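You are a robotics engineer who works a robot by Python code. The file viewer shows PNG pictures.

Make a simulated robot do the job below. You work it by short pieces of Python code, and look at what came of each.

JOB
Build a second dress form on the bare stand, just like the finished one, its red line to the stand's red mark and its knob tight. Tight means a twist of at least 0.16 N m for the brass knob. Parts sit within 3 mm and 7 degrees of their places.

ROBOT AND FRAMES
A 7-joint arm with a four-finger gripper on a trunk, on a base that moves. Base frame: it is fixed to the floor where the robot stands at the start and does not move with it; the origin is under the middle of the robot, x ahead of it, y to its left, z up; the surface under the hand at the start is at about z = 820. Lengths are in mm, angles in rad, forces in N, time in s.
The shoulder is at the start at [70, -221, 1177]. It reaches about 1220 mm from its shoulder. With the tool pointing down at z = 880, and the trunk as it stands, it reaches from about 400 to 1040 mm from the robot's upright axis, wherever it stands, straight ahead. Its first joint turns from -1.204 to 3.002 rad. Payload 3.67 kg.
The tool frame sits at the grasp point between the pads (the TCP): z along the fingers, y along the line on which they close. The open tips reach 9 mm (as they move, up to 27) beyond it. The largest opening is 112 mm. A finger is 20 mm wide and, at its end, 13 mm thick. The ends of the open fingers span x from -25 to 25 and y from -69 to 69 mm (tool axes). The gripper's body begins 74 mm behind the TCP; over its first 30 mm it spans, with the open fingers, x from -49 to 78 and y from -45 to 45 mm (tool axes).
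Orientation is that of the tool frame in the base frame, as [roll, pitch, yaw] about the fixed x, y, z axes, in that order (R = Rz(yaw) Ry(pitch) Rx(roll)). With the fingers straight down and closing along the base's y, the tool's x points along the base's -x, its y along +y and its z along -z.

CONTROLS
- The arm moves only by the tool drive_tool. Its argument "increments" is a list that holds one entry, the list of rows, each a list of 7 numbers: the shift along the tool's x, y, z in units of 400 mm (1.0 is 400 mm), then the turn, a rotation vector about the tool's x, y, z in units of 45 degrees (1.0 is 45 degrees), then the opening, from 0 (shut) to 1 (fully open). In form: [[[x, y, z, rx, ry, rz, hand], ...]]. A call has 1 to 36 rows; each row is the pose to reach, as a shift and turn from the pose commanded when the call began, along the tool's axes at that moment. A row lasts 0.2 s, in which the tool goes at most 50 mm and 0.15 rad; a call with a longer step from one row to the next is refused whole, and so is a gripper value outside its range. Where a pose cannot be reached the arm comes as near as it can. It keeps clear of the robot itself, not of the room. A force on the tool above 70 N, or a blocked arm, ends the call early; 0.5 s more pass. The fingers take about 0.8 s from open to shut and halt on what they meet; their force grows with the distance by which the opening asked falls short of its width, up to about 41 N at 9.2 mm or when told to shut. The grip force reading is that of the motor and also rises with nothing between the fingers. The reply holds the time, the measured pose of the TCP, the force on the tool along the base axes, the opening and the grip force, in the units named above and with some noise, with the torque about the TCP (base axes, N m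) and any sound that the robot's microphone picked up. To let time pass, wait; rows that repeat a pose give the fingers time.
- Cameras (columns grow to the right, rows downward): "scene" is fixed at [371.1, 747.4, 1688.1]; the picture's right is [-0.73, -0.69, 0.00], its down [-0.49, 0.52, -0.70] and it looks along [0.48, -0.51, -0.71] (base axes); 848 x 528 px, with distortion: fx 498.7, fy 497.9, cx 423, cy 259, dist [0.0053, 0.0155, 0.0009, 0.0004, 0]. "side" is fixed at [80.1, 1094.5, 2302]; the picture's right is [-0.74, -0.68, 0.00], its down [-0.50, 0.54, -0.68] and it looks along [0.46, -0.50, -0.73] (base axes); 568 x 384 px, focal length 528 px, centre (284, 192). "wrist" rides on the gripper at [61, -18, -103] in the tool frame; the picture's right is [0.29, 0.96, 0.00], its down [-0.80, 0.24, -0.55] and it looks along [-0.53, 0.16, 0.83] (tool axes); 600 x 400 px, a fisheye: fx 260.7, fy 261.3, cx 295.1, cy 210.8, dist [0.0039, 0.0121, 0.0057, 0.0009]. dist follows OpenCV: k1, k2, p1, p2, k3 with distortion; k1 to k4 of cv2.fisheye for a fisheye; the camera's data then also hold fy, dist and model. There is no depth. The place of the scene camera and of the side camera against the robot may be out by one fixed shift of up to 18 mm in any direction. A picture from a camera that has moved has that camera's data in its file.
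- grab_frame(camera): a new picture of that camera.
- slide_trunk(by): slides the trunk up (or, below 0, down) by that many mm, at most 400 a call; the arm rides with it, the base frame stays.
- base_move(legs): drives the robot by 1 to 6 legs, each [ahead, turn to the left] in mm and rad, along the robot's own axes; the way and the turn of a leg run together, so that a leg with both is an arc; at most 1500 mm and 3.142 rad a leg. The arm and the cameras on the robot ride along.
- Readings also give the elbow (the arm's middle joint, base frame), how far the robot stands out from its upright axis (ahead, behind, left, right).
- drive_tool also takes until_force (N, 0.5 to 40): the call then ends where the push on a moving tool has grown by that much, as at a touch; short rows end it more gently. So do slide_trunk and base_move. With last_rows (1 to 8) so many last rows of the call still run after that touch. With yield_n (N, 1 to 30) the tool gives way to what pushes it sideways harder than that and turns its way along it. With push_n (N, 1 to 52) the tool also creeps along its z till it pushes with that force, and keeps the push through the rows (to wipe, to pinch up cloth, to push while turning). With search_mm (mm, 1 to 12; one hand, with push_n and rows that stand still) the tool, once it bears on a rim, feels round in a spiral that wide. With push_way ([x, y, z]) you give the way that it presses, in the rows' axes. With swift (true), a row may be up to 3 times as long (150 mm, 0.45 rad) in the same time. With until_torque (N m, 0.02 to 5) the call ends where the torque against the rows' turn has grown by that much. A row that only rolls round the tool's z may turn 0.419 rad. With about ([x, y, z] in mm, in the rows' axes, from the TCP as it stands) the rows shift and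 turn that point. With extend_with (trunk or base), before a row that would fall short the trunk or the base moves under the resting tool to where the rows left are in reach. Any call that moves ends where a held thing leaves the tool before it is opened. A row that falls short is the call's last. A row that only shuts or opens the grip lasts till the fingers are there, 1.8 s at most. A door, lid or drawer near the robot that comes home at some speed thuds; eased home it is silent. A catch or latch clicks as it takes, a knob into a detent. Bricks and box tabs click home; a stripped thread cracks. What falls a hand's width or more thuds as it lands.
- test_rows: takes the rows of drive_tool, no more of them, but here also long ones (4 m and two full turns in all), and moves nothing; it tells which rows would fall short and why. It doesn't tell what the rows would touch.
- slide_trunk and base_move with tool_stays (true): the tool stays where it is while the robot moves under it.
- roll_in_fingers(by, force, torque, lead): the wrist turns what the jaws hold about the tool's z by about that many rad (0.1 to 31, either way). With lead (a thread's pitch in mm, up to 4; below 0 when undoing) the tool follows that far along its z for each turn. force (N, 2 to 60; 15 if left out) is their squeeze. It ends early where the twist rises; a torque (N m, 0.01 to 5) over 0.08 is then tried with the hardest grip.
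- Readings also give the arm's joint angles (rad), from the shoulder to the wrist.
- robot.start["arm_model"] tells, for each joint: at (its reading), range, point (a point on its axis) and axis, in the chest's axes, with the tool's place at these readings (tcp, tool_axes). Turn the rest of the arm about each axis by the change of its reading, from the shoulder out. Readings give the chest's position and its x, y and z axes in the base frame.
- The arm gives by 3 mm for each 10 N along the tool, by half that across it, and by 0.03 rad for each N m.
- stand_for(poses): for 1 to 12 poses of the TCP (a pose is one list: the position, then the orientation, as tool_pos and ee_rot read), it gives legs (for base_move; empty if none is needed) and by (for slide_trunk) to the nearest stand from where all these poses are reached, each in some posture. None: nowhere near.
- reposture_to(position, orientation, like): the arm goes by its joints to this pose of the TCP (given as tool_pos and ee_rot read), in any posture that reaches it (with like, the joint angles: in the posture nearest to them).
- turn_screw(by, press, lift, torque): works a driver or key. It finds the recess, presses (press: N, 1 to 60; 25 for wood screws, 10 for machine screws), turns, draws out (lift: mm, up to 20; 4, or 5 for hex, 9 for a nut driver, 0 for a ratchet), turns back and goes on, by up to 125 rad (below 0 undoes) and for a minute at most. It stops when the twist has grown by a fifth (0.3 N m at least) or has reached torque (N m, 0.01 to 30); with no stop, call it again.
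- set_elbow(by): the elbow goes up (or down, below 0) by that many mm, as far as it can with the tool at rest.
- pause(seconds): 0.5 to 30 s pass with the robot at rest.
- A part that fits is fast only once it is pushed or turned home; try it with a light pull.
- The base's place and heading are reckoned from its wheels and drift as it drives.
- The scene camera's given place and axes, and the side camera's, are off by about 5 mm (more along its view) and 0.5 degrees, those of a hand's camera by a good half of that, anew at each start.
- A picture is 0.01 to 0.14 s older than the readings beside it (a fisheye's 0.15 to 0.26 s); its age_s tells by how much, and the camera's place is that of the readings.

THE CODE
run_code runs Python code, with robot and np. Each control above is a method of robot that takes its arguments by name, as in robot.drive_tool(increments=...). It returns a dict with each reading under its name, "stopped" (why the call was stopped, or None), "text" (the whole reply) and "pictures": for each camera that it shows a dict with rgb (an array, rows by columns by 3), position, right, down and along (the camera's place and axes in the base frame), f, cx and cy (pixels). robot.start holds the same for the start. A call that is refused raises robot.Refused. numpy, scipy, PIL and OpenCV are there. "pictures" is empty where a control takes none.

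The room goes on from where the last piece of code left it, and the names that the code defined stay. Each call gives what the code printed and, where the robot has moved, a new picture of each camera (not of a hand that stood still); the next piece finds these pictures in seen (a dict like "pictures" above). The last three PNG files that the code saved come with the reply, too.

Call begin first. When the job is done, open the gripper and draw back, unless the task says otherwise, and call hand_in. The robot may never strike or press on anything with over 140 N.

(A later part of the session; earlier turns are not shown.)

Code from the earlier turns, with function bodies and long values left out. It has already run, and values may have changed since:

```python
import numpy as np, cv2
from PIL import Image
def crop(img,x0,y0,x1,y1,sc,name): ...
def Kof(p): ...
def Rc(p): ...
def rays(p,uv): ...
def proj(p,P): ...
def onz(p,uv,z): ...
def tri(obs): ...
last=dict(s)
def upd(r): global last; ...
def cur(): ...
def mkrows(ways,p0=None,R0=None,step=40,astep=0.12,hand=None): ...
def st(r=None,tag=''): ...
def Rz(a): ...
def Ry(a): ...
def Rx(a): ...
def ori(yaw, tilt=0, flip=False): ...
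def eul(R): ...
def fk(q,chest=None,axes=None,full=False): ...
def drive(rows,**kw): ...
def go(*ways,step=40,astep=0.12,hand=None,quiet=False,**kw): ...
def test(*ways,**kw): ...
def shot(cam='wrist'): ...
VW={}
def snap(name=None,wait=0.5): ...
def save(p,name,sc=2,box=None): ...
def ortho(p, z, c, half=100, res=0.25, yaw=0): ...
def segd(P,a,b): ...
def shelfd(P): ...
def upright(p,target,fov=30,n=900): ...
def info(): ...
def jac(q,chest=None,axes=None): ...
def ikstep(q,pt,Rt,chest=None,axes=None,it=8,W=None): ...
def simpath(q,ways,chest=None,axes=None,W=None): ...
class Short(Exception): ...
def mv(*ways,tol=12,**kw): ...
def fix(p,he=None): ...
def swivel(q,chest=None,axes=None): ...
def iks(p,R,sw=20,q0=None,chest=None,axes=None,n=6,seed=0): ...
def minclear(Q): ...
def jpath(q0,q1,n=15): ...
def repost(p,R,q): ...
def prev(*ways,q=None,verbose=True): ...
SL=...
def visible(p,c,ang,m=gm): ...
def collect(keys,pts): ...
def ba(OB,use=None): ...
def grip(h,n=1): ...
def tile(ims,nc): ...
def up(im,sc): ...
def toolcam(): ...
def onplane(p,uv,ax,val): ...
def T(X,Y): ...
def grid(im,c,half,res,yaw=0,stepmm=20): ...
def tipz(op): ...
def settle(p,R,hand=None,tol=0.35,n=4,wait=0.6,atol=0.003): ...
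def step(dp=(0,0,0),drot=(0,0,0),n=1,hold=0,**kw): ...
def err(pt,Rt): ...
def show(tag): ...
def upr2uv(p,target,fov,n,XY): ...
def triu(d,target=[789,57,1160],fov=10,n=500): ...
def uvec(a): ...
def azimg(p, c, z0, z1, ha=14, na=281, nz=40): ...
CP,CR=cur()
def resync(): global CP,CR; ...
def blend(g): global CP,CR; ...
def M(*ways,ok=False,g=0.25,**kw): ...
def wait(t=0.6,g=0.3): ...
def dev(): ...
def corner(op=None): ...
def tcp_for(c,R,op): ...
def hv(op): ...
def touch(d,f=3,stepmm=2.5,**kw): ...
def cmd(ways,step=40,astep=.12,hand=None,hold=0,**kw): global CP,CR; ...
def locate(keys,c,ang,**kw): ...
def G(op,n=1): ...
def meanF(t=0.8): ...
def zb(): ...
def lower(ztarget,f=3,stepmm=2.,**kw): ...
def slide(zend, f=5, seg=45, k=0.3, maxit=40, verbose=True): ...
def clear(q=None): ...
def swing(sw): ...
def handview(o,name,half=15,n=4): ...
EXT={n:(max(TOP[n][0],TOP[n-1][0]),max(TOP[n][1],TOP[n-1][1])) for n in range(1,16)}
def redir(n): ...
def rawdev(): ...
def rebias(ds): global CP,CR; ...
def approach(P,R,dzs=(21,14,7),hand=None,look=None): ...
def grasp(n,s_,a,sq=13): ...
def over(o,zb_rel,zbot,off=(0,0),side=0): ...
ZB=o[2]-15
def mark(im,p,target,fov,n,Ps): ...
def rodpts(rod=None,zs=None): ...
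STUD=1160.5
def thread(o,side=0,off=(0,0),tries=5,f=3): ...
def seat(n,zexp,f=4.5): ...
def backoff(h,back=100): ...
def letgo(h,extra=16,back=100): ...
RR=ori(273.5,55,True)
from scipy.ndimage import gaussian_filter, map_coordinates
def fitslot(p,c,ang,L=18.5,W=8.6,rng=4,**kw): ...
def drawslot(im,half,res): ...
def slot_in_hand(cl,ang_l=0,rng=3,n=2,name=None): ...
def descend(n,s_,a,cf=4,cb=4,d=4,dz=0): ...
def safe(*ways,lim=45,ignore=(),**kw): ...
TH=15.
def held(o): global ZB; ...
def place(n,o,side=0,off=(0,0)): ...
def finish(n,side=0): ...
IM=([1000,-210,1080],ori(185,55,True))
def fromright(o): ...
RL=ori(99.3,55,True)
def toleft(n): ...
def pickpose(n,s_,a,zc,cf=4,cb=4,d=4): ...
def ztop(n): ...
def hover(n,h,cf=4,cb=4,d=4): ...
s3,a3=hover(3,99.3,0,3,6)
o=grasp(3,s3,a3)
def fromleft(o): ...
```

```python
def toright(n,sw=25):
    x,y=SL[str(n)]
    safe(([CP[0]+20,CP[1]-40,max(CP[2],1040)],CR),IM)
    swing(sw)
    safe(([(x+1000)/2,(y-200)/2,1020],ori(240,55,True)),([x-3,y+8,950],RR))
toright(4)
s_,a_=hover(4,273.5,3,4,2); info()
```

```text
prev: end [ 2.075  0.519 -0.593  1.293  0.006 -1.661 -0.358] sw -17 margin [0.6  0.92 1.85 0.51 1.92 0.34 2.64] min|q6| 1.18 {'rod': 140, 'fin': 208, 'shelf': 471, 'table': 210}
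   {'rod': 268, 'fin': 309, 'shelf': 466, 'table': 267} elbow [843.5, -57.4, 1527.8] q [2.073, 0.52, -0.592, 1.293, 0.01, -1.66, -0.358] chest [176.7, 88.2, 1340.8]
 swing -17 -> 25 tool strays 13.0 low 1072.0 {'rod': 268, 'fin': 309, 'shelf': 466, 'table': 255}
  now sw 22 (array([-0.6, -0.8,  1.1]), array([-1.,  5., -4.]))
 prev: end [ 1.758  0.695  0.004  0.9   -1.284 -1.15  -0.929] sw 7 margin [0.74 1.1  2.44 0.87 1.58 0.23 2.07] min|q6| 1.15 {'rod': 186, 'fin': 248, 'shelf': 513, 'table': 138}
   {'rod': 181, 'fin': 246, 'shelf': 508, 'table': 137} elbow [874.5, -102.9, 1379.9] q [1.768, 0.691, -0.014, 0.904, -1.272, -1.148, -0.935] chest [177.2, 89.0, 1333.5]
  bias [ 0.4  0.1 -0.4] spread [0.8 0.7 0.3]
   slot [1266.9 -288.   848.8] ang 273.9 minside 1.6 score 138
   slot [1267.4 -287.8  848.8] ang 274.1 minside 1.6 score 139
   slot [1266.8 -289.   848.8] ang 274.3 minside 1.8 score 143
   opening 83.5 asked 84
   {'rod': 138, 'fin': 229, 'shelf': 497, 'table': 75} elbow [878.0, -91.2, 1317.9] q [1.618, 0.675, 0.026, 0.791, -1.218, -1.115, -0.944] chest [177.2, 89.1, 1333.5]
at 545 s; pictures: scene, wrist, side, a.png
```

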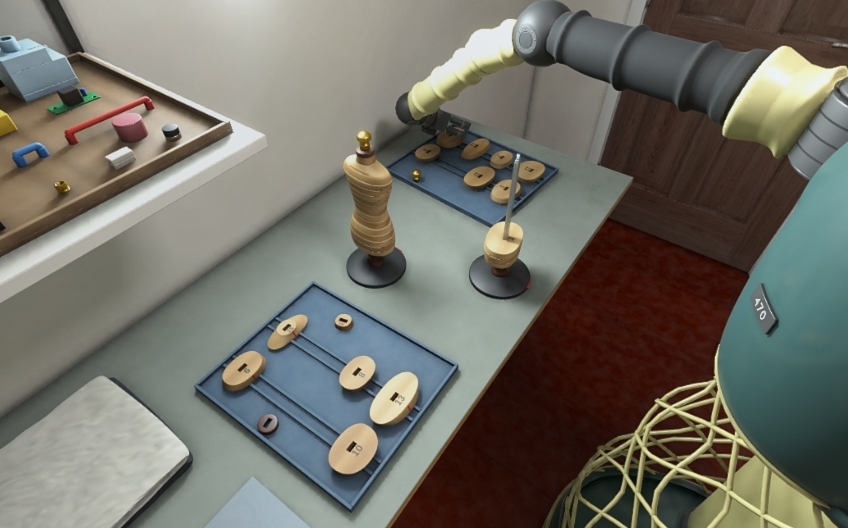

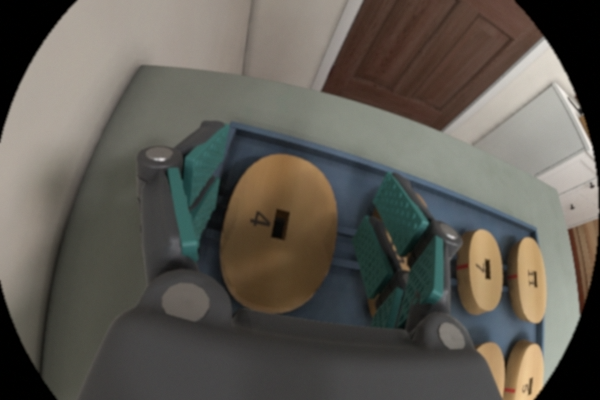

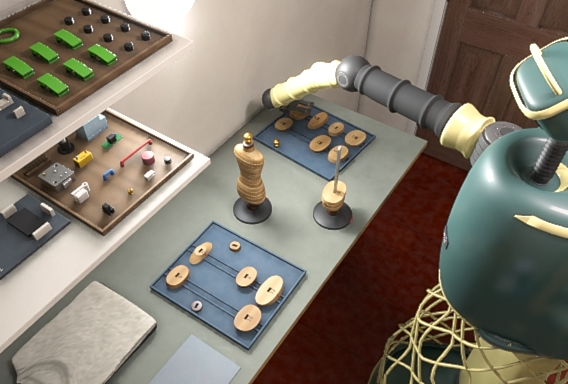

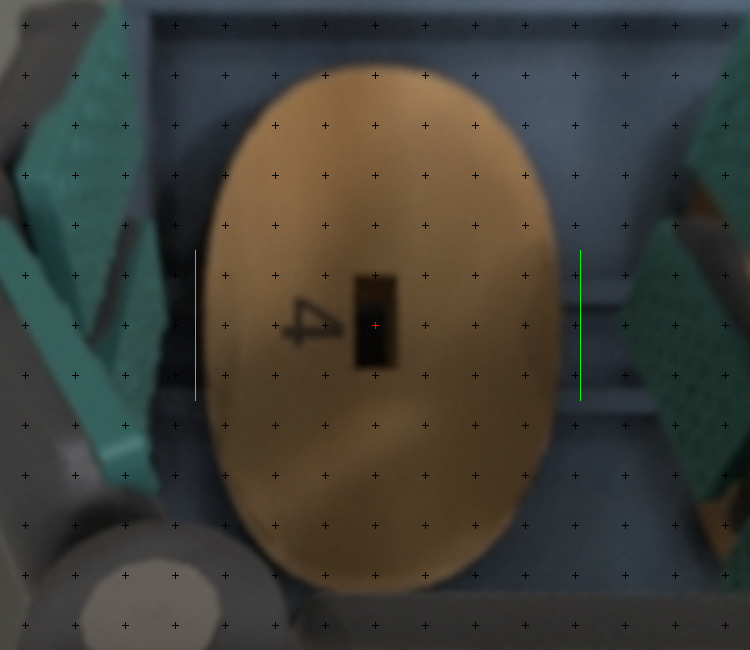

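```python
ok=descend(4,s_,a_,3,4,2)
if ok: o=grasp(4,s_,a_)
```

```text
down: corner [1264.9 -285.4  836.1] stop [-2.0, 0.2, 0.4] (array([ 0.5, -0.7,  0. ]), array([-0., -1.,  5.]))
at 549 s; pictures: scene, wrist, side
```

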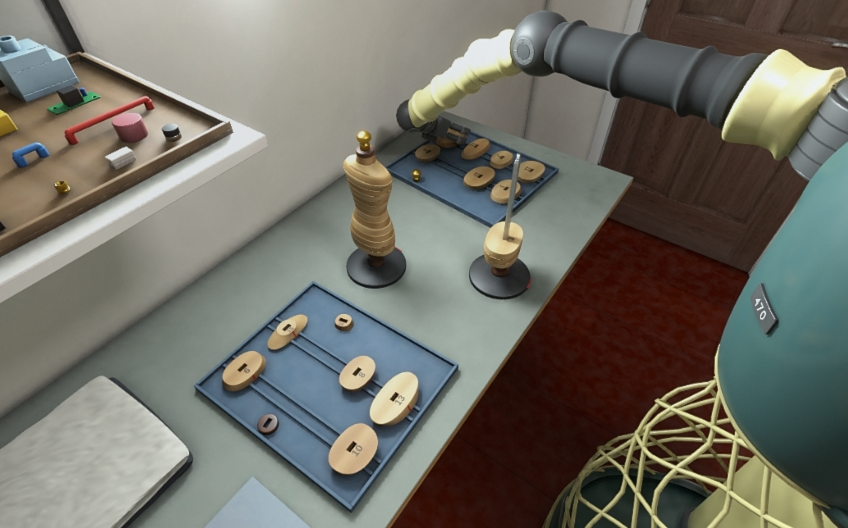

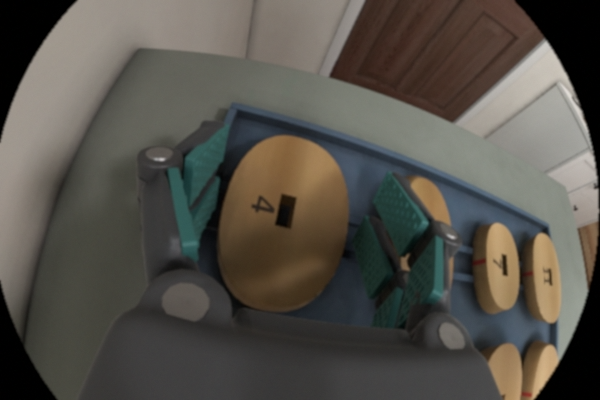

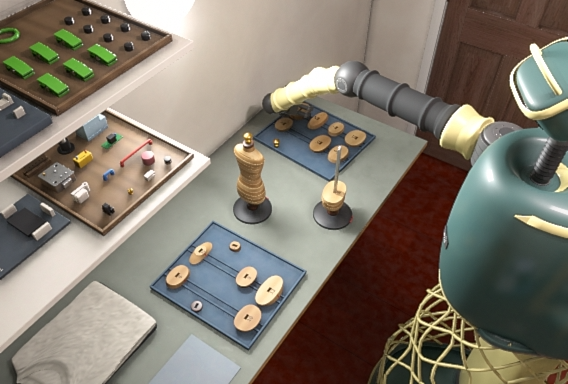

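```python
M((CP+[-.5,0,.6],CR),g=0)
o=grasp(4,s_,a_)
```

```text
before [  4.976   2.316 -19.3     0.21    2.407 164.017]
  gripped [  6.166   1.732 -19.3     0.201   2.405 164.277] op 74.1 ff 35.8 F [ 0.12  0.2  -0.18]
  lifted [  5.998   1.715 -19.3    -0.204   1.683 151.487] op 74.1 ff 36.2 F [ 0.05  0.14 -0.6 ]
at 554 s; pictures: scene, wrist, side, b.png
```

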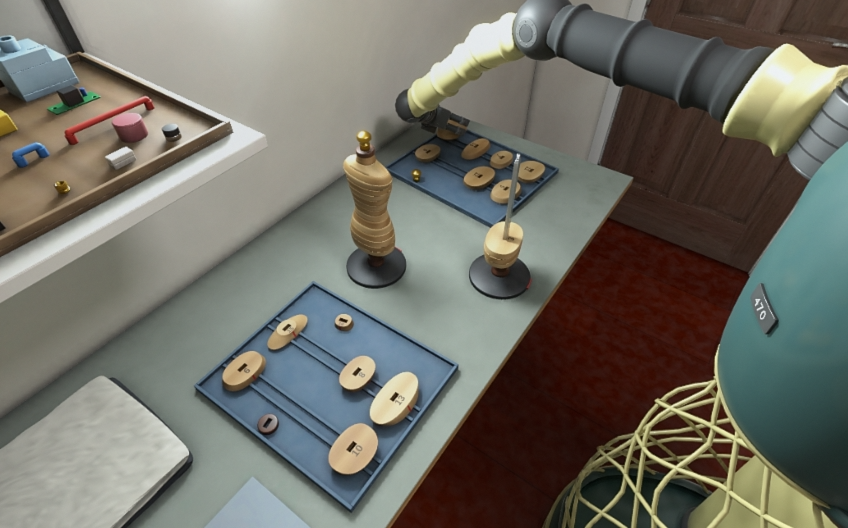

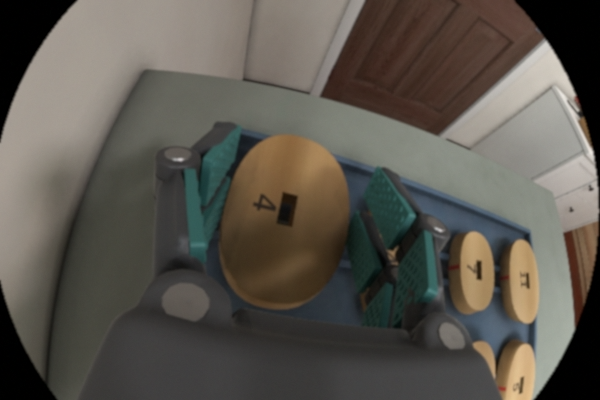

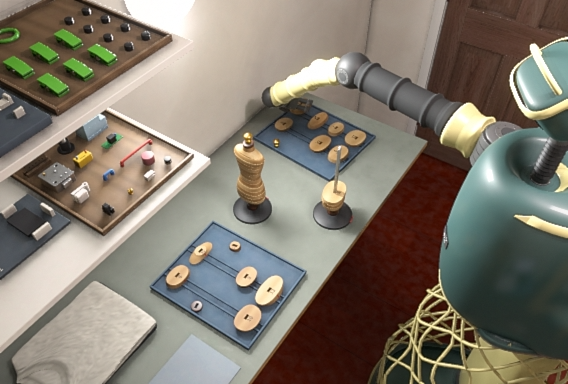

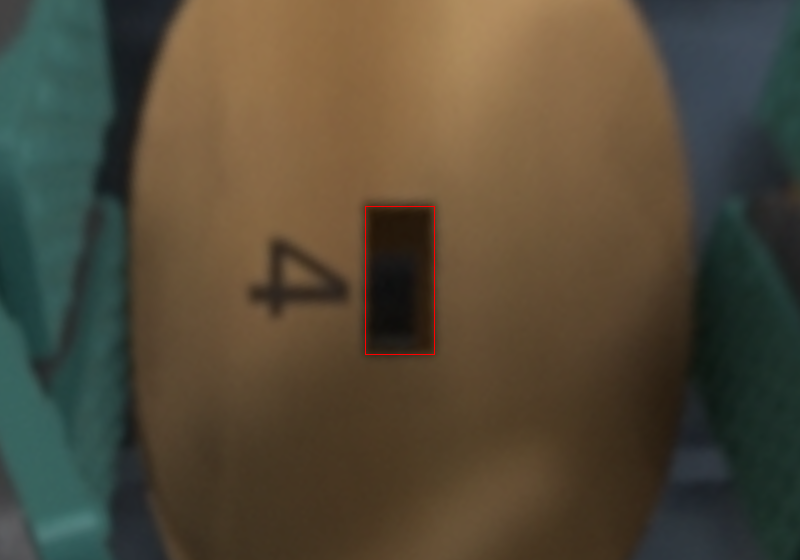

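```python
fromright(o); place(4,o)
toright(5)
s_,a_=hover(5,273.5,2.8,3,2); info()
```

```text
prev: end [ 2.267  0.863 -0.183  1.294 -0.454 -1.758  0.035] sw 20 margin [0.7  1.08 2.38 0.85 1.58 0.24 2.07] min|q6| 1.11 {'rod': 164, 'fin': 237, 'shelf': 500, 'table': 108}
   {'rod': 318, 'fin': 312, 'shelf': 627, 'table': 267} elbow [815.9, -228.1, 1518.9] q [2.262, 0.866, -0.175, 1.288, -0.454, -1.765, 0.035] chest [175.9, 86.3, 1333.6]
 swing 20 -> -12 tool strays 7.0 low 1076.0 {'rod': 274, 'fin': 311, 'shelf': 491, 'table': 260}
  now sw -11 (array([ 0.3, -1.2,  0.4]), array([-0.,  0.,  5.]))
 prev: end [ 2.695  0.225 -0.703  2.224  0.972 -1.292  0.342] sw -7 margin [0.27 0.63 1.77 0.29 1.89 0.31 2.66] min|q6| 1.29 {'rod': 97, 'fin': 187, 'shelf': 362, 'table': 279}
   {'rod': 94, 'fin': 187, 'shelf': 361, 'table': 415} elbow [639.0, -32.1, 1775.5] q [2.688, 0.223, -0.703, 2.225, 0.974, -1.293, 0.339] chest [176.2, 88.4, 1333.3]
  at rod [  6.101   1.509 -19.3     2.005   0.455  96.765] op 74.1
  bias [ 0.9 -1.1 -0.6] spread [0.8 0.5 0.6]
  lower: zbot 1129.6 free F [-0.3, -0.9, -1.1] M [0.04, -0.03, 0.0] [0.6 0.5 1.1]
  slide forces [[-0.2, 0.1, -0.4], [0.4, -1.1, -0.7], [2.8, 0.8, 0.0], [1.3, 2.7, -0.1], [2.4, 1.2, -0.1]]
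  lower: zbot 948.5 stop F [-1.9, -1.2, -0.4] M [-0.01, 0.05, 0.04] [-1.9 -0.6  0. ]
   seated 4 at 948.8 (expected 947.1) mean F [-2.21 -1.13 -0.76]
   opened 89.7 [-0.3, 0.5, -0.6]
 prev: end [ 2.068  0.503 -0.62   1.292  0.028 -1.667 -0.381] sw -19 margin [0.62 0.9  1.83 0.51 1.9  0.34 2.62] min|q6| 1.23 {'rod': 141, 'fin': 210, 'shelf': 457, 'table': 223}
   {'rod': 263, 'fin': 311, 'shelf': 459, 'table': 270} elbow [843.6, -46.3, 1524.3] q [2.073, 0.503, -0.618, 1.293, 0.023, -1.676, -0.372] chest [176.9, 88.0, 1334.6]
 swing -18 -> 25 tool strays 13.0 low 1074.0 {'rod': 263, 'fin': 311, 'shelf': 459, 'table': 256}
  now sw 22 (array([-0.3,  1.1, -0.5]), array([ 1., -0.,  1.]))
 prev: end [ 2.146  0.611 -0.131  1.864 -1.543 -1.16  -0.206] sw 12 margin [0.71 1.01 2.43 0.65 1.32 0.25 2.73] min|q6| 1.16 {'rod': 102, 'fin': 129, 'shelf': 448, 'table': 146}
   {'rod': 87, 'fin': 132, 'shelf': 446, 'table': 137} elbow [839.3, -92.6, 1532.9] q [2.143, 0.611, -0.131, 1.864, -1.543, -1.159, -0.206] chest [177.5, 87.3, 1334.9]
  bias [0.1 1.7 0.7] spread [0.1 0.5 0.4]
   slot [ 973.6 -189.6  848.8] ang 274.8 minside 1.1 score 135
   slot [ 974.2 -189.   848.8] ang 274.8 minside 1.1 score 137
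   slot [ 974.3 -189.1  848.8] ang 274.8 minside 1.5 score 150
   opening 78.2 asked 78.6
   {'rod': 64, 'fin': 132, 'shelf': 453, 'table': 78} elbow [858.8, -76.4, 1483.4] q [2.011, 0.616, -0.084, 1.791, -1.559, -1.126, -0.169] chest [177.1, 87.7, 1333.5]
at 607 s; pictures: scene, wrist, side, b.png, c.png, a.png
```

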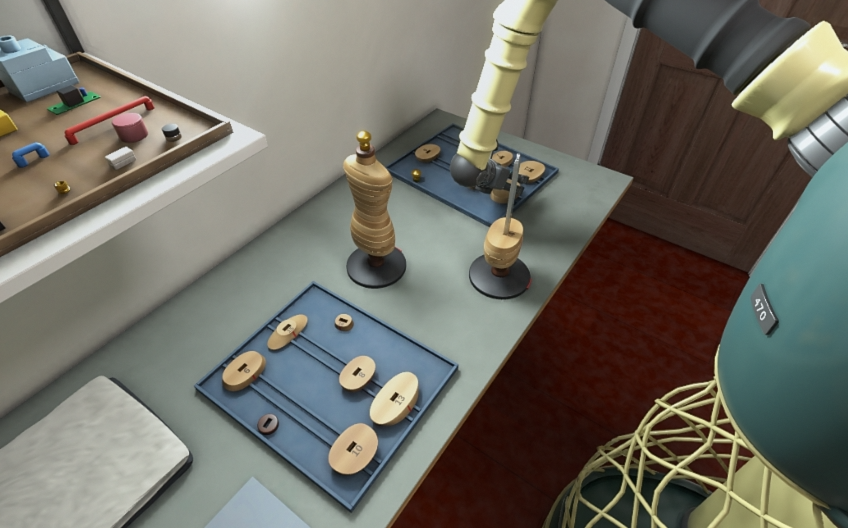

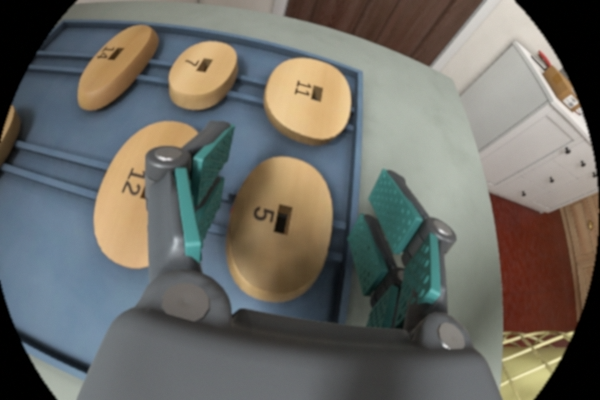

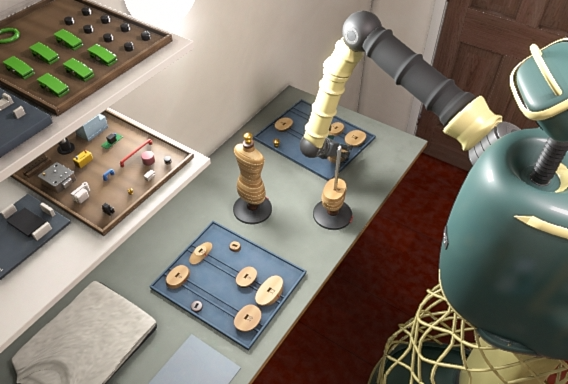

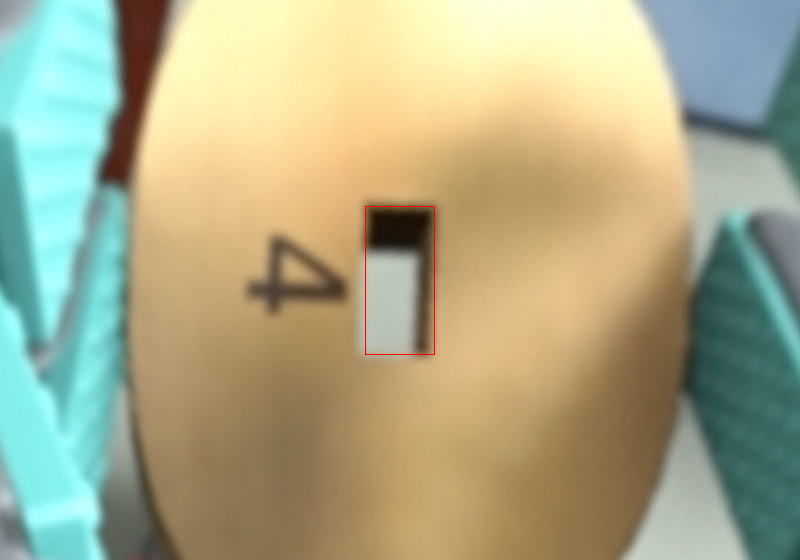

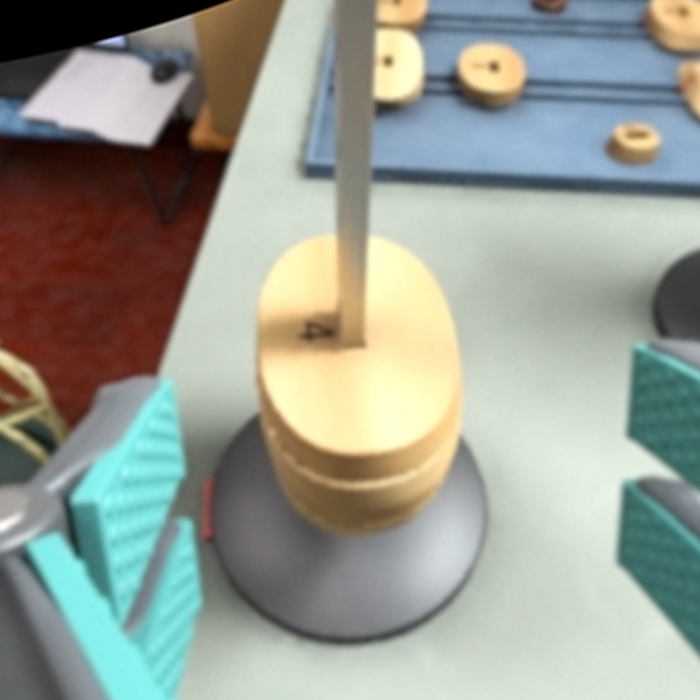

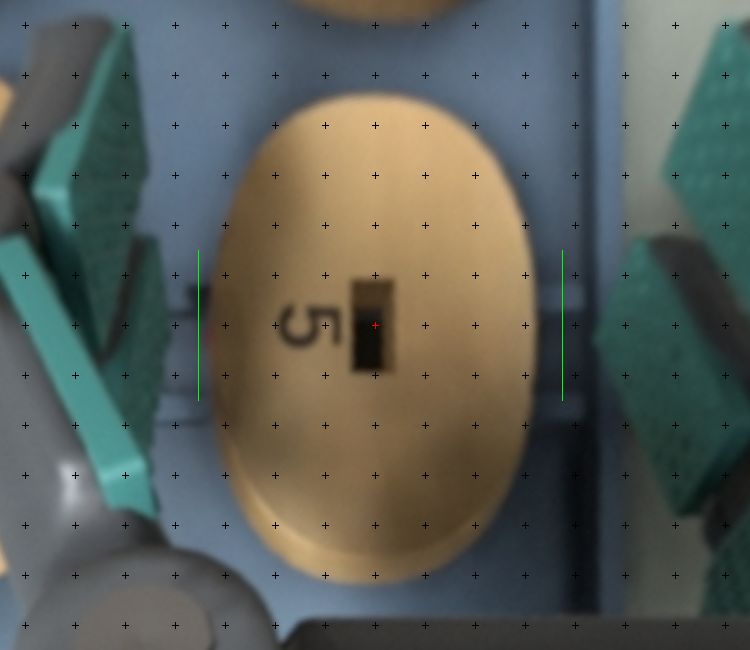

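```python
def held(o):
    global ZB
    o2=slot_in_hand(o[:3],o[3],name='b.png'); print('  at rod',o2,'op',last['opening'])
    if np.abs(o2[:2]-o[:2]).max()>1.2 or abs(o2[3]-o[3])>3.5 or last['finger_force']<20: raise Short('slipped?')
    o3=o.copy()
    if abs(o3[3])<2.5: o3[3]*=.6
    ZB=o3[2]-TH
    return o3
def take(n,s_,a,cf,cb,d,dz=0):
    if not descend(n,s_,a,cf,cb,d,dz):
        if corner()[2]>s_[2]-10.8+dz: raise Short('stopped high')
        M((CP+[0,0,1],CR),g=0)
    o=grasp(n,s_,a)
    if o[5]<100 or abs(last['opening']-sum(EXT[n]))>6: raise Short('odd grip')
    return o
o=take(5,s_,a_,2.8,3,2)
```

```text
down: corner [ 973.8 -187.7  836.5] stop [0.2, 0.4, 0.0] (array([ 0.6, -1.9,  0. ]), array([2., 2., 2.]))
  before [  4.681   1.317 -20.9     0.623   2.141 164.316]
  gripped [  4.744   0.614 -20.9     0.752   1.888 155.165] op 68.5 ff 30.0 F [ 0.52 -0.16  0.99]
  lifted [  4.681   0.65  -20.9     0.745   1.782 151.942] op 68.5 ff 29.8 F [-0.16 -0.08 -0.74]
at 615 s; pictures: scene, wrist, side, b.png
```

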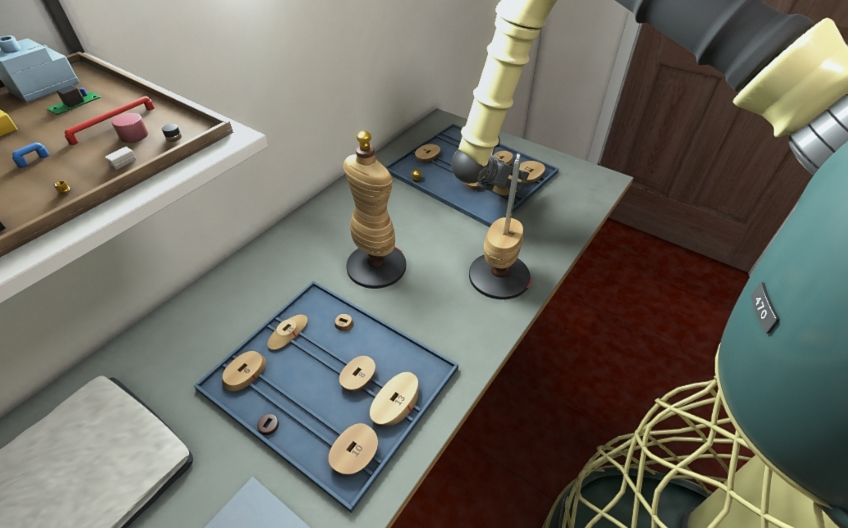

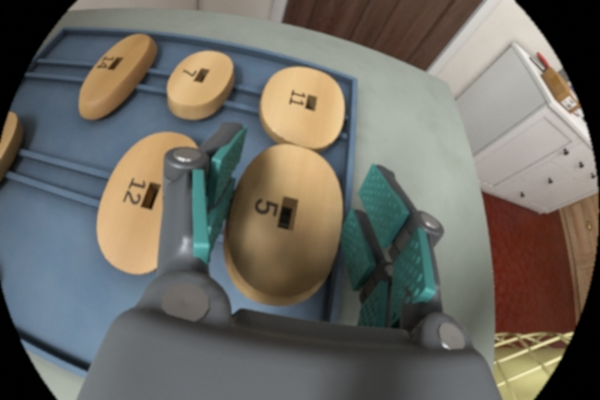

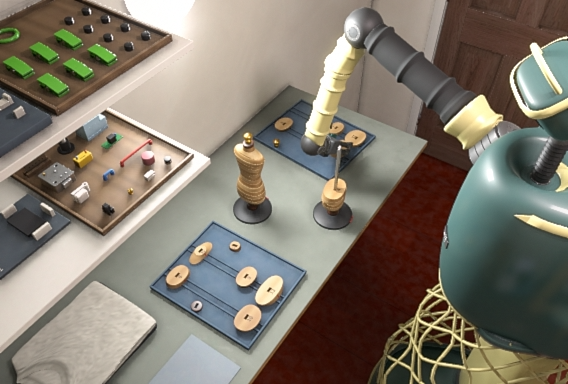

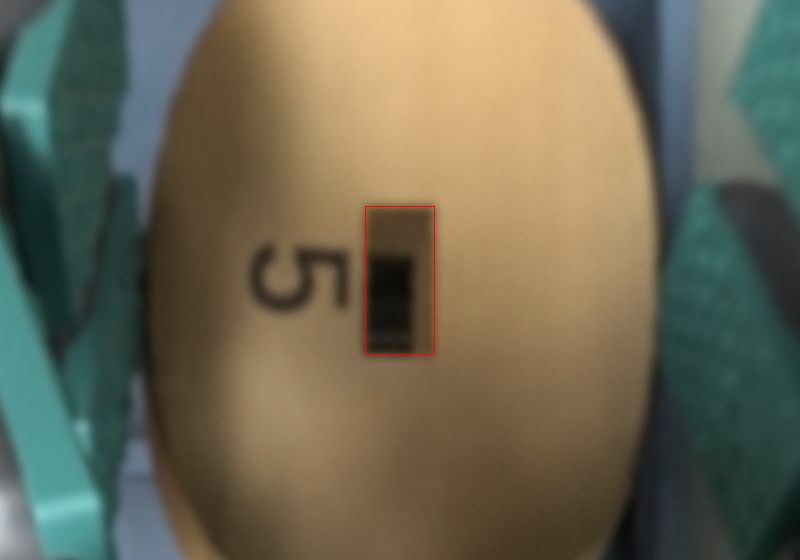

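```python
fromright(o); place(5,o)
toleft(6)
s_,a_=hover(6,99.3,4,2.5,2); info()
```

```text
prev: end [ 2.268  0.878 -0.163  1.297 -0.471 -1.761  0.052] sw 21 margin [0.7  1.01 2.4  0.58 1.3  0.25 2.74] min|q6| 1.14 {'rod': 73, 'fin': 136, 'shelf': 443, 'table': 109}
   {'rod': 316, 'fin': 311, 'shelf': 629, 'table': 268} elbow [810.2, -229.2, 1522.1] q [2.274, 0.871, -0.173, 1.306, -0.464, -1.752, 0.051] chest [178.8, 86.3, 1336.5]
 swing 21 -> -12 tool strays 8.0 low 1076.0 {'rod': 276, 'fin': 311, 'shelf': 490, 'table': 261}
  now sw -11 (array([-1.5,  1.1,  0.3]), array([ 0., -4., -1.]))
 prev: end [ 2.7    0.226 -0.704  2.235  0.984 -1.28   0.343] sw -6 margin [0.27 0.63 1.77 0.28 1.88 0.32 2.66] min|q6| 1.28 {'rod': 97, 'fin': 189, 'shelf': 361, 'table': 280}
   {'rod': 99, 'fin': 191, 'shelf': 360, 'table': 422} elbow [630.2, -30.7, 1778.7] q [2.705, 0.216, -0.707, 2.238, 0.981, -1.292, 0.349] chest [177.4, 88.0, 1333.9]
  at rod [  4.617   0.687 -20.9     0.745   0.625 103.575] op 68.5
  bias [ 0.9 -0.2 -0.1] spread [0.4 0.4 0.4]
  lower: zbot 1128.2 free F [-1.1, 1.5, 0.3] M [0.03, 0.04, 0.03] [ 0.6 -0.2 -0.3]
  slide forces [[2.4, 1.2, -0.1], [0.2, -0.0, -0.5], [0.0, -0.4, -0.6], [-1.3, 0.0, -0.2], [-2.2, 0.9, 0.2]]
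  lower: zbot 961.4 stop F [0.2, 0.5, 2.5] M [0.04, 0.02, 0.01] [0.5 0.8 0. ]
   seated 5 at 961.4 (expected 963.8) mean F [-0.34  0.78  1.71]
   opened 84.0 [0.4, -0.4, 0.2]
 prev: end [ 1.832 -0.139 -0.154  1.188  1.659 -0.93   0.831] sw -11 margin [0.3  0.23 1.7  0.18 0.91 0.59 2.17] min|q6| 0.93 {'rod': 67, 'fin': 53, 'shelf': 59, 'table': 138}
   {'rod': 240, 'fin': 66, 'shelf': 63, 'table': 135} elbow [751.8, 277.9, 1429.3] q [1.831, -0.108, -0.105, 1.183, 1.616, -0.895, 0.826] chest [176.7, 88.6, 1334.4]
  bias [-0.1 -0.8  0.3] spread [0.4 1.2 1. ]
   slot [993.  622.7 848.8] ang 99.8 minside 1.5 score 137
   slot [994.4 622.3 848.8] ang 100.3 minside 1.6 score 141
   slot [995.  623.7 848.8] ang 100.7 minside 1.9 score 152
   opening 73.9 asked 74.1
   {'rod': 210, 'fin': 59, 'shelf': 90, 'table': 77} elbow [757.0, 275.4, 1383.8] q [1.74, -0.101, -0.096, 1.119, 1.63, -0.878, 0.794] chest [176.5, 89.0, 1331.8]
at 667 s; pictures: scene, wrist, side, b.png, c.png, a.png
```

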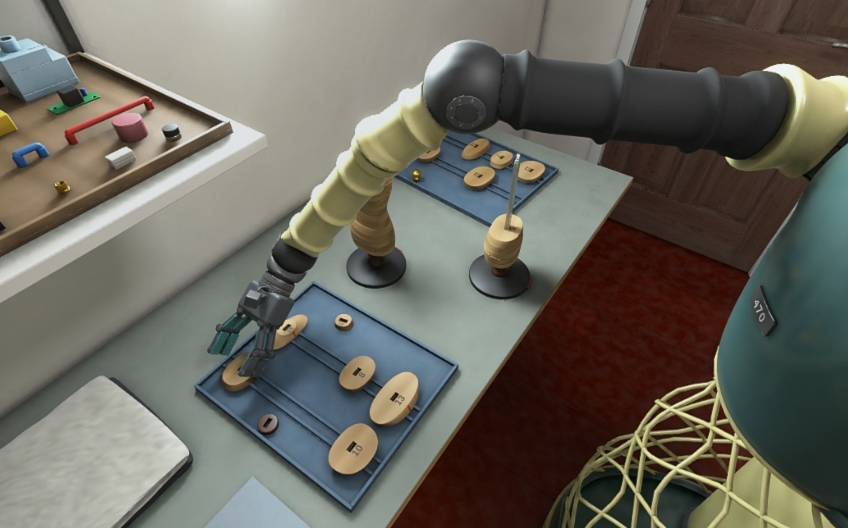

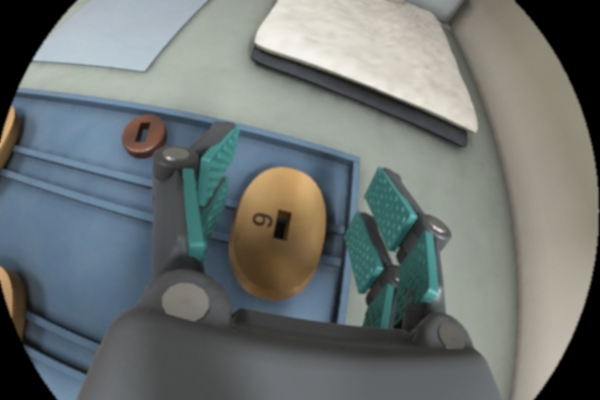

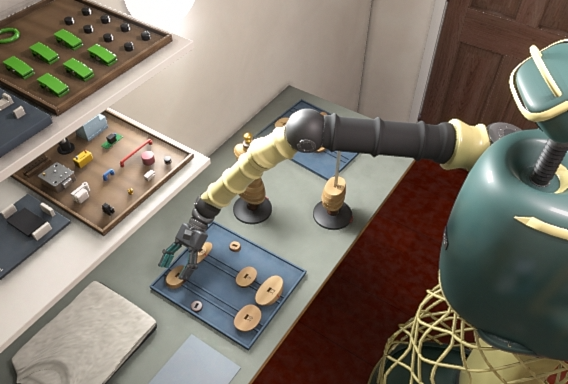

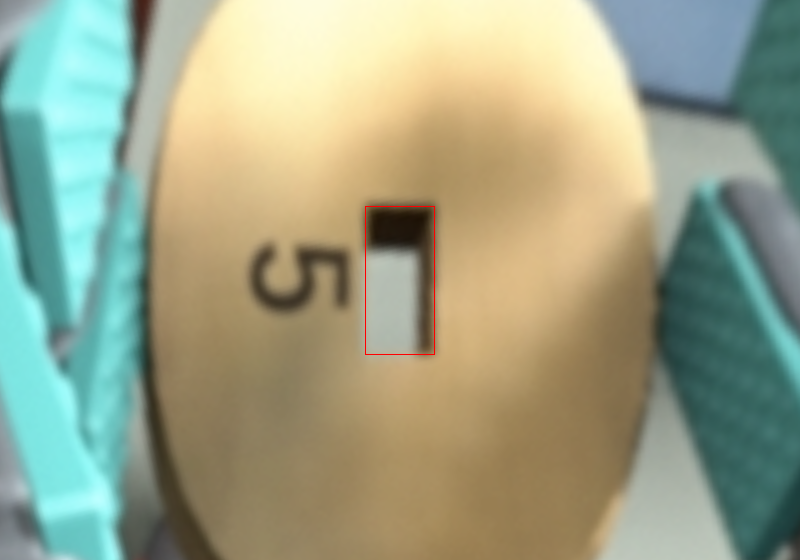

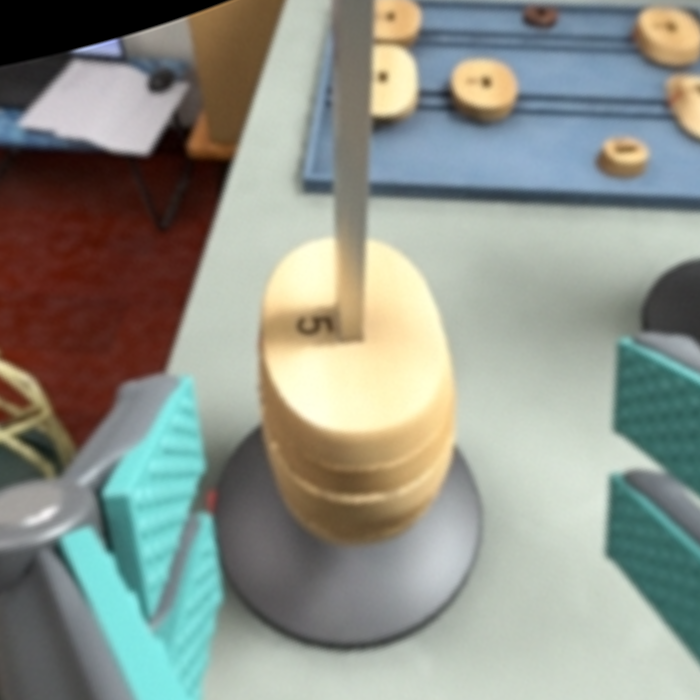

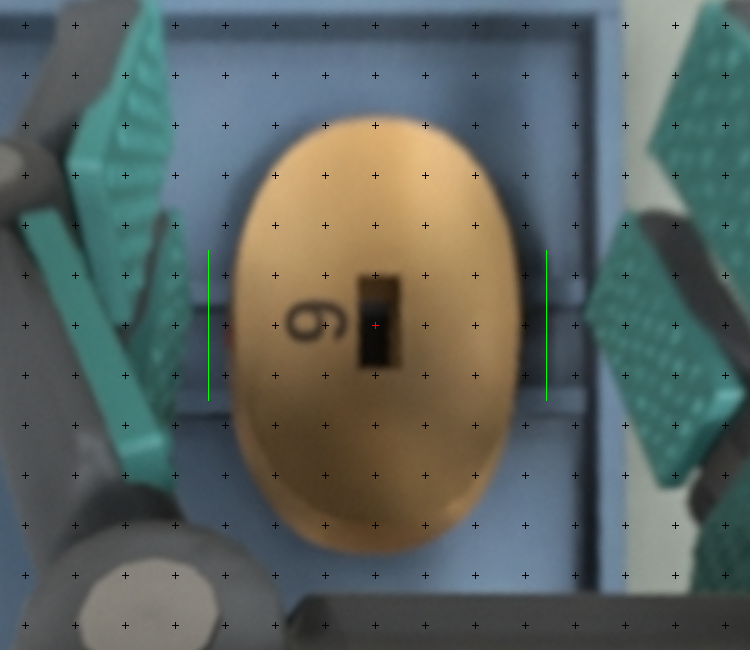

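```python
o=take(6,s_,a_,4,2.5,2)
```

```text
down: corner [993.1 620.5 836.3] free [-0.5, 0.2, 0.4] (array([-0.8,  1.1,  1.1]), array([-1., -0., -1.]))
  before [  4.803  -1.144 -19.201   1.013   2.629 172.02 ]
  gripped [  5.47    0.031 -19.201   1.028   2.476 170.799] op 61.5 ff 24.1 F [ 0.34 -0.63  0.95]
  lifted [  5.41   -0.03  -19.201   1.041   2.386 166.34 ] op 61.5 ff 24.6 F [-0.04  0.08 -0.52]
Traceback (most recent call last):
  File "code76", line 2, in <module>
    o=take(6,s_,a_,4,2.5,2)
  File "code74", line 15, in take
    if o[5]<100 or abs(last['opening']-sum(EXT[n]))>6: raise Short('odd grip')
                                                       ^^^^^^^^^^^^^^^^^^^^^^^
Short: odd grip
at 675 s; pictures: scene, wrist, side, b.png
```

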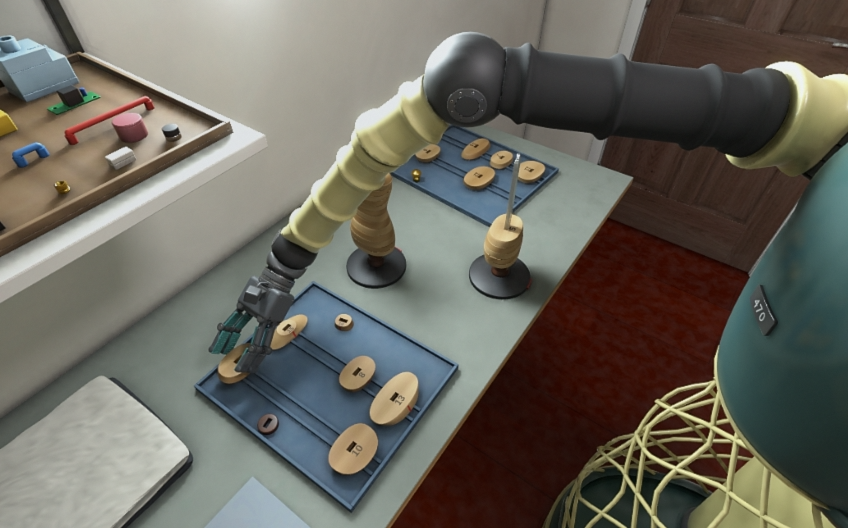

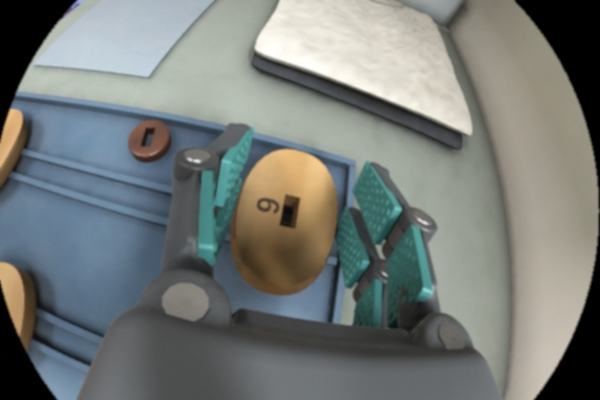

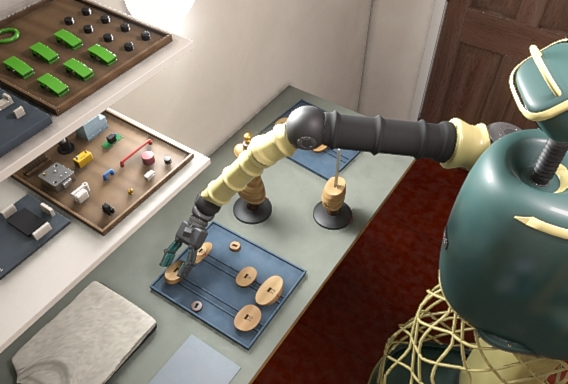

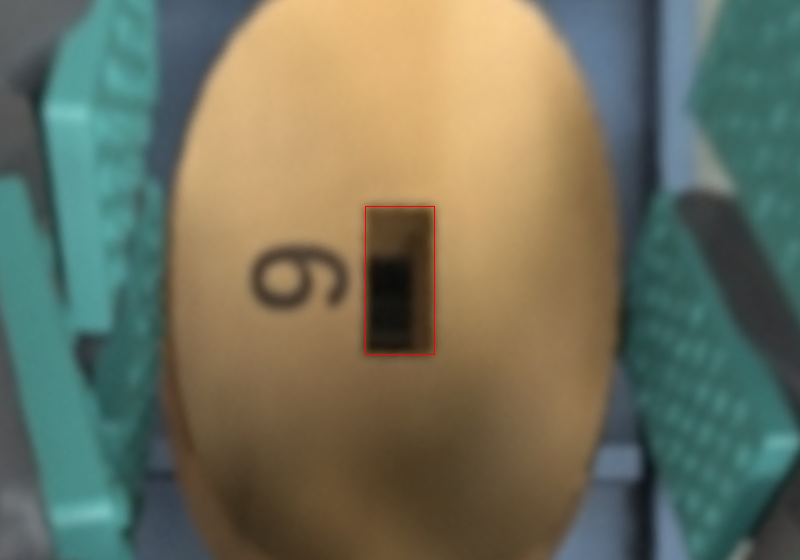

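```python
o=slot_in_hand([5.41,-.03,-19.2],1.0); print(o)
def take(n,s_,a,cf,cb,d,dz=0):
    global o
    if not descend(n,s_,a,cf,cb,d,dz):
        if corner()[2]>s_[2]-10.8+dz: raise Short('stopped high')
        M((CP+[0,0,1],CR),g=0)
    o=grasp(n,s_,a,17)
    if o[5]<100 or abs(last['opening']-sum(EXT[n]))>8: raise Short('odd grip')
    return o
def fromleft(o):
    P,R=over(o,o[2]-TH,STUD+35)
    safe((CP+[0,0,45],CR),([min(CP[0],800),min(CP[1],500),1000],RL),([min(CP[0],790),385,1180],RL),([785,250,1232],RL),(P,R),lim=40)
fromleft(o); place(6,o)
toright(7)
s_,a_=hover(7,273.5,4,4,3); info()
```

```text
[  5.472   0.009 -19.2     1.004   2.372 166.974]
 prev: end [ 2.727  0.253 -0.697  2.233  0.96  -1.255  0.369] sw -4 margin [0.24 0.3  1.87 0.21 0.93 0.75 2.19] min|q6| 0.87 {'rod': 67, 'fin': 54, 'shelf': 69, 'table': 108}
   {'rod': 97, 'fin': 189, 'shelf': 363, 'table': 417} elbow [636.4, -45.1, 1776.0] q [2.707, 0.243, -0.702, 2.234, 0.977, -1.269, 0.347] chest [176.7, 89.0, 1335.8]
  at rod [  5.269  -0.445 -19.2     6.219   0.57   87.403] op 61.5
Traceback (most recent call last):
  File "code77", line 14, in <module>
    fromleft(o); place(6,o)
                 ~~~~~^^^^^
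  File "code64", line 19, in place
    o=held(o)
  File "code74", line 5, in held
    if np.abs(o2[:2]-o[:2]).max()>1.2 or abs(o2[3]-o[3])>3.5 or last['finger_force']<20: raise Short('slipped?')
                                                                                         ^^^^^^^^^^^^^^^^^^^^^^^
Short: slipped?
at 680 s; pictures: scene, wrist, side, b.png
```

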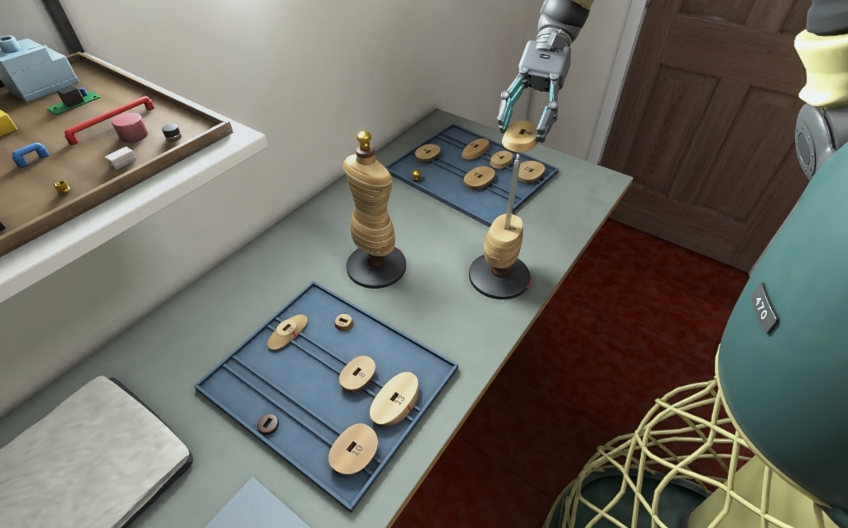

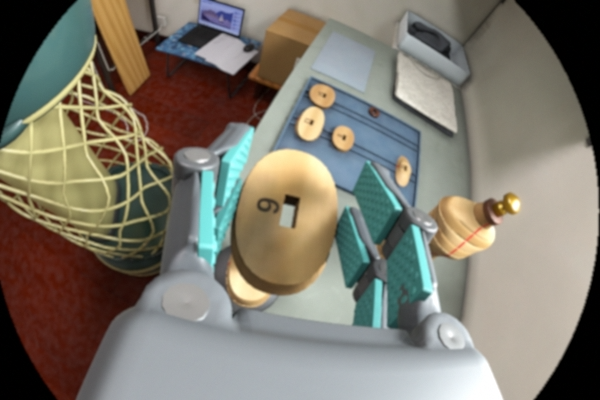

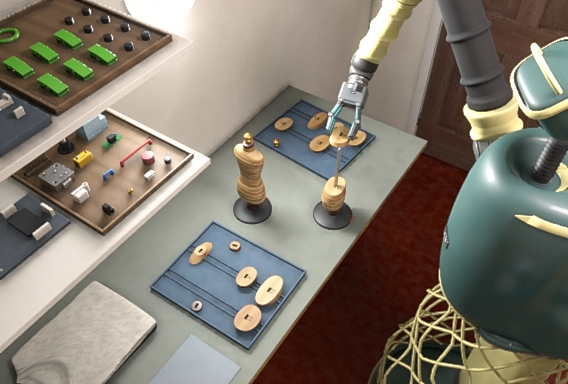

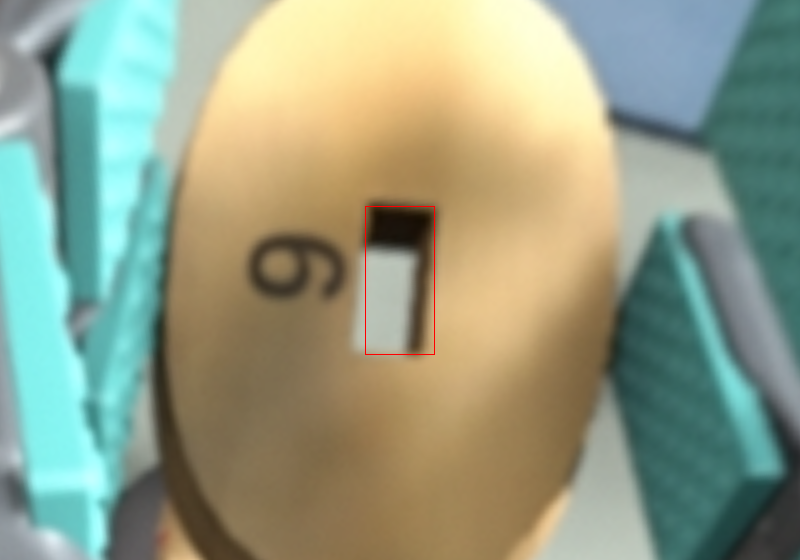

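```python
REF={}
def digitpatch(p,o,sg,m=0):
    c=np.r_[o[:2],0]+np.array([0,sg*12.5,0]); im=ortho(p,o[2],c,(9+m,7+m),.125,0).astype(np.float32)
    g=np.log(im[...,:2].mean(2)+5); return (g-gaussian_filter(g,16)).astype(np.float32)
_grasp=grasp
def grasp(n,s_,a,sq=17):
    o=_grasp(n,s_,a,sq); REF['p']=slot_in_hand.p; return o
def held(o,sg=1):
    global ZB
    o2=slot_in_hand(o[:3],o[3]); p=slot_in_hand.p
    Image.fromarray(drawslot(ortho(p,o[2],o[:2],(35,50),.125,o[3]),(35,50),.125)).save('b.png')
    sh=np.zeros(2); sc=1
    if 'p' in REF:
        m=cv2.matchTemplate(digitpatch(p,o,sg,3),digitpatch(REF['p'],o,sg),cv2.TM_CCOEFF_NORMED); i,j=np.unravel_index(m.argmax(),m.shape); sh=-(np.array([i,j])-24)*.125; sc=m.max()
    print('  at rod: digit shift',sh,'match %.2f'%sc,'op',last['opening'],'ff',last['finger_force'])
    if np.abs(sh).max()>.8 or sc<.6 or last['finger_force']<20: raise Short('slipped?')
    o3=o.copy()
    if abs(o3[3])<2.5: o3[3]*=.6
    ZB=o3[2]-TH
    return o3
place(6,o)
toright(7)
s_,a_=hover(7,273.5,4,4,3); info()
```

```text
at rod: digit shift [0. 0.] match 1.00 op 61.5 ff 24.5
  bias [ 1.   0.2 -0.3] spread [0.6 0.7 1.2]
  lower: zbot 1148.8 stop F [0.0, -1.0, 0.4] M [-0.06, 0.01, 0.0] [-0.   1.6  0. ]
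   stop at 11.7 below the stud top; mean F [ 0.18 -1.41  0.66] dev across -0.5 along 1.5
Traceback (most recent call last):
  File "code78", line 22, in <module>
    place(6,o)
    ~~~~~^^^^^
  File "code64", line 20, in place
    if not thread(o,side,off): handview(o,'a.png'); raise Short('not threaded')
                                                    ^^^^^^^^^^^^^^^^^^^^^^^^^^^
Short: not threaded
at 688 s; pictures: scene, wrist, side, b.png, a.png
```

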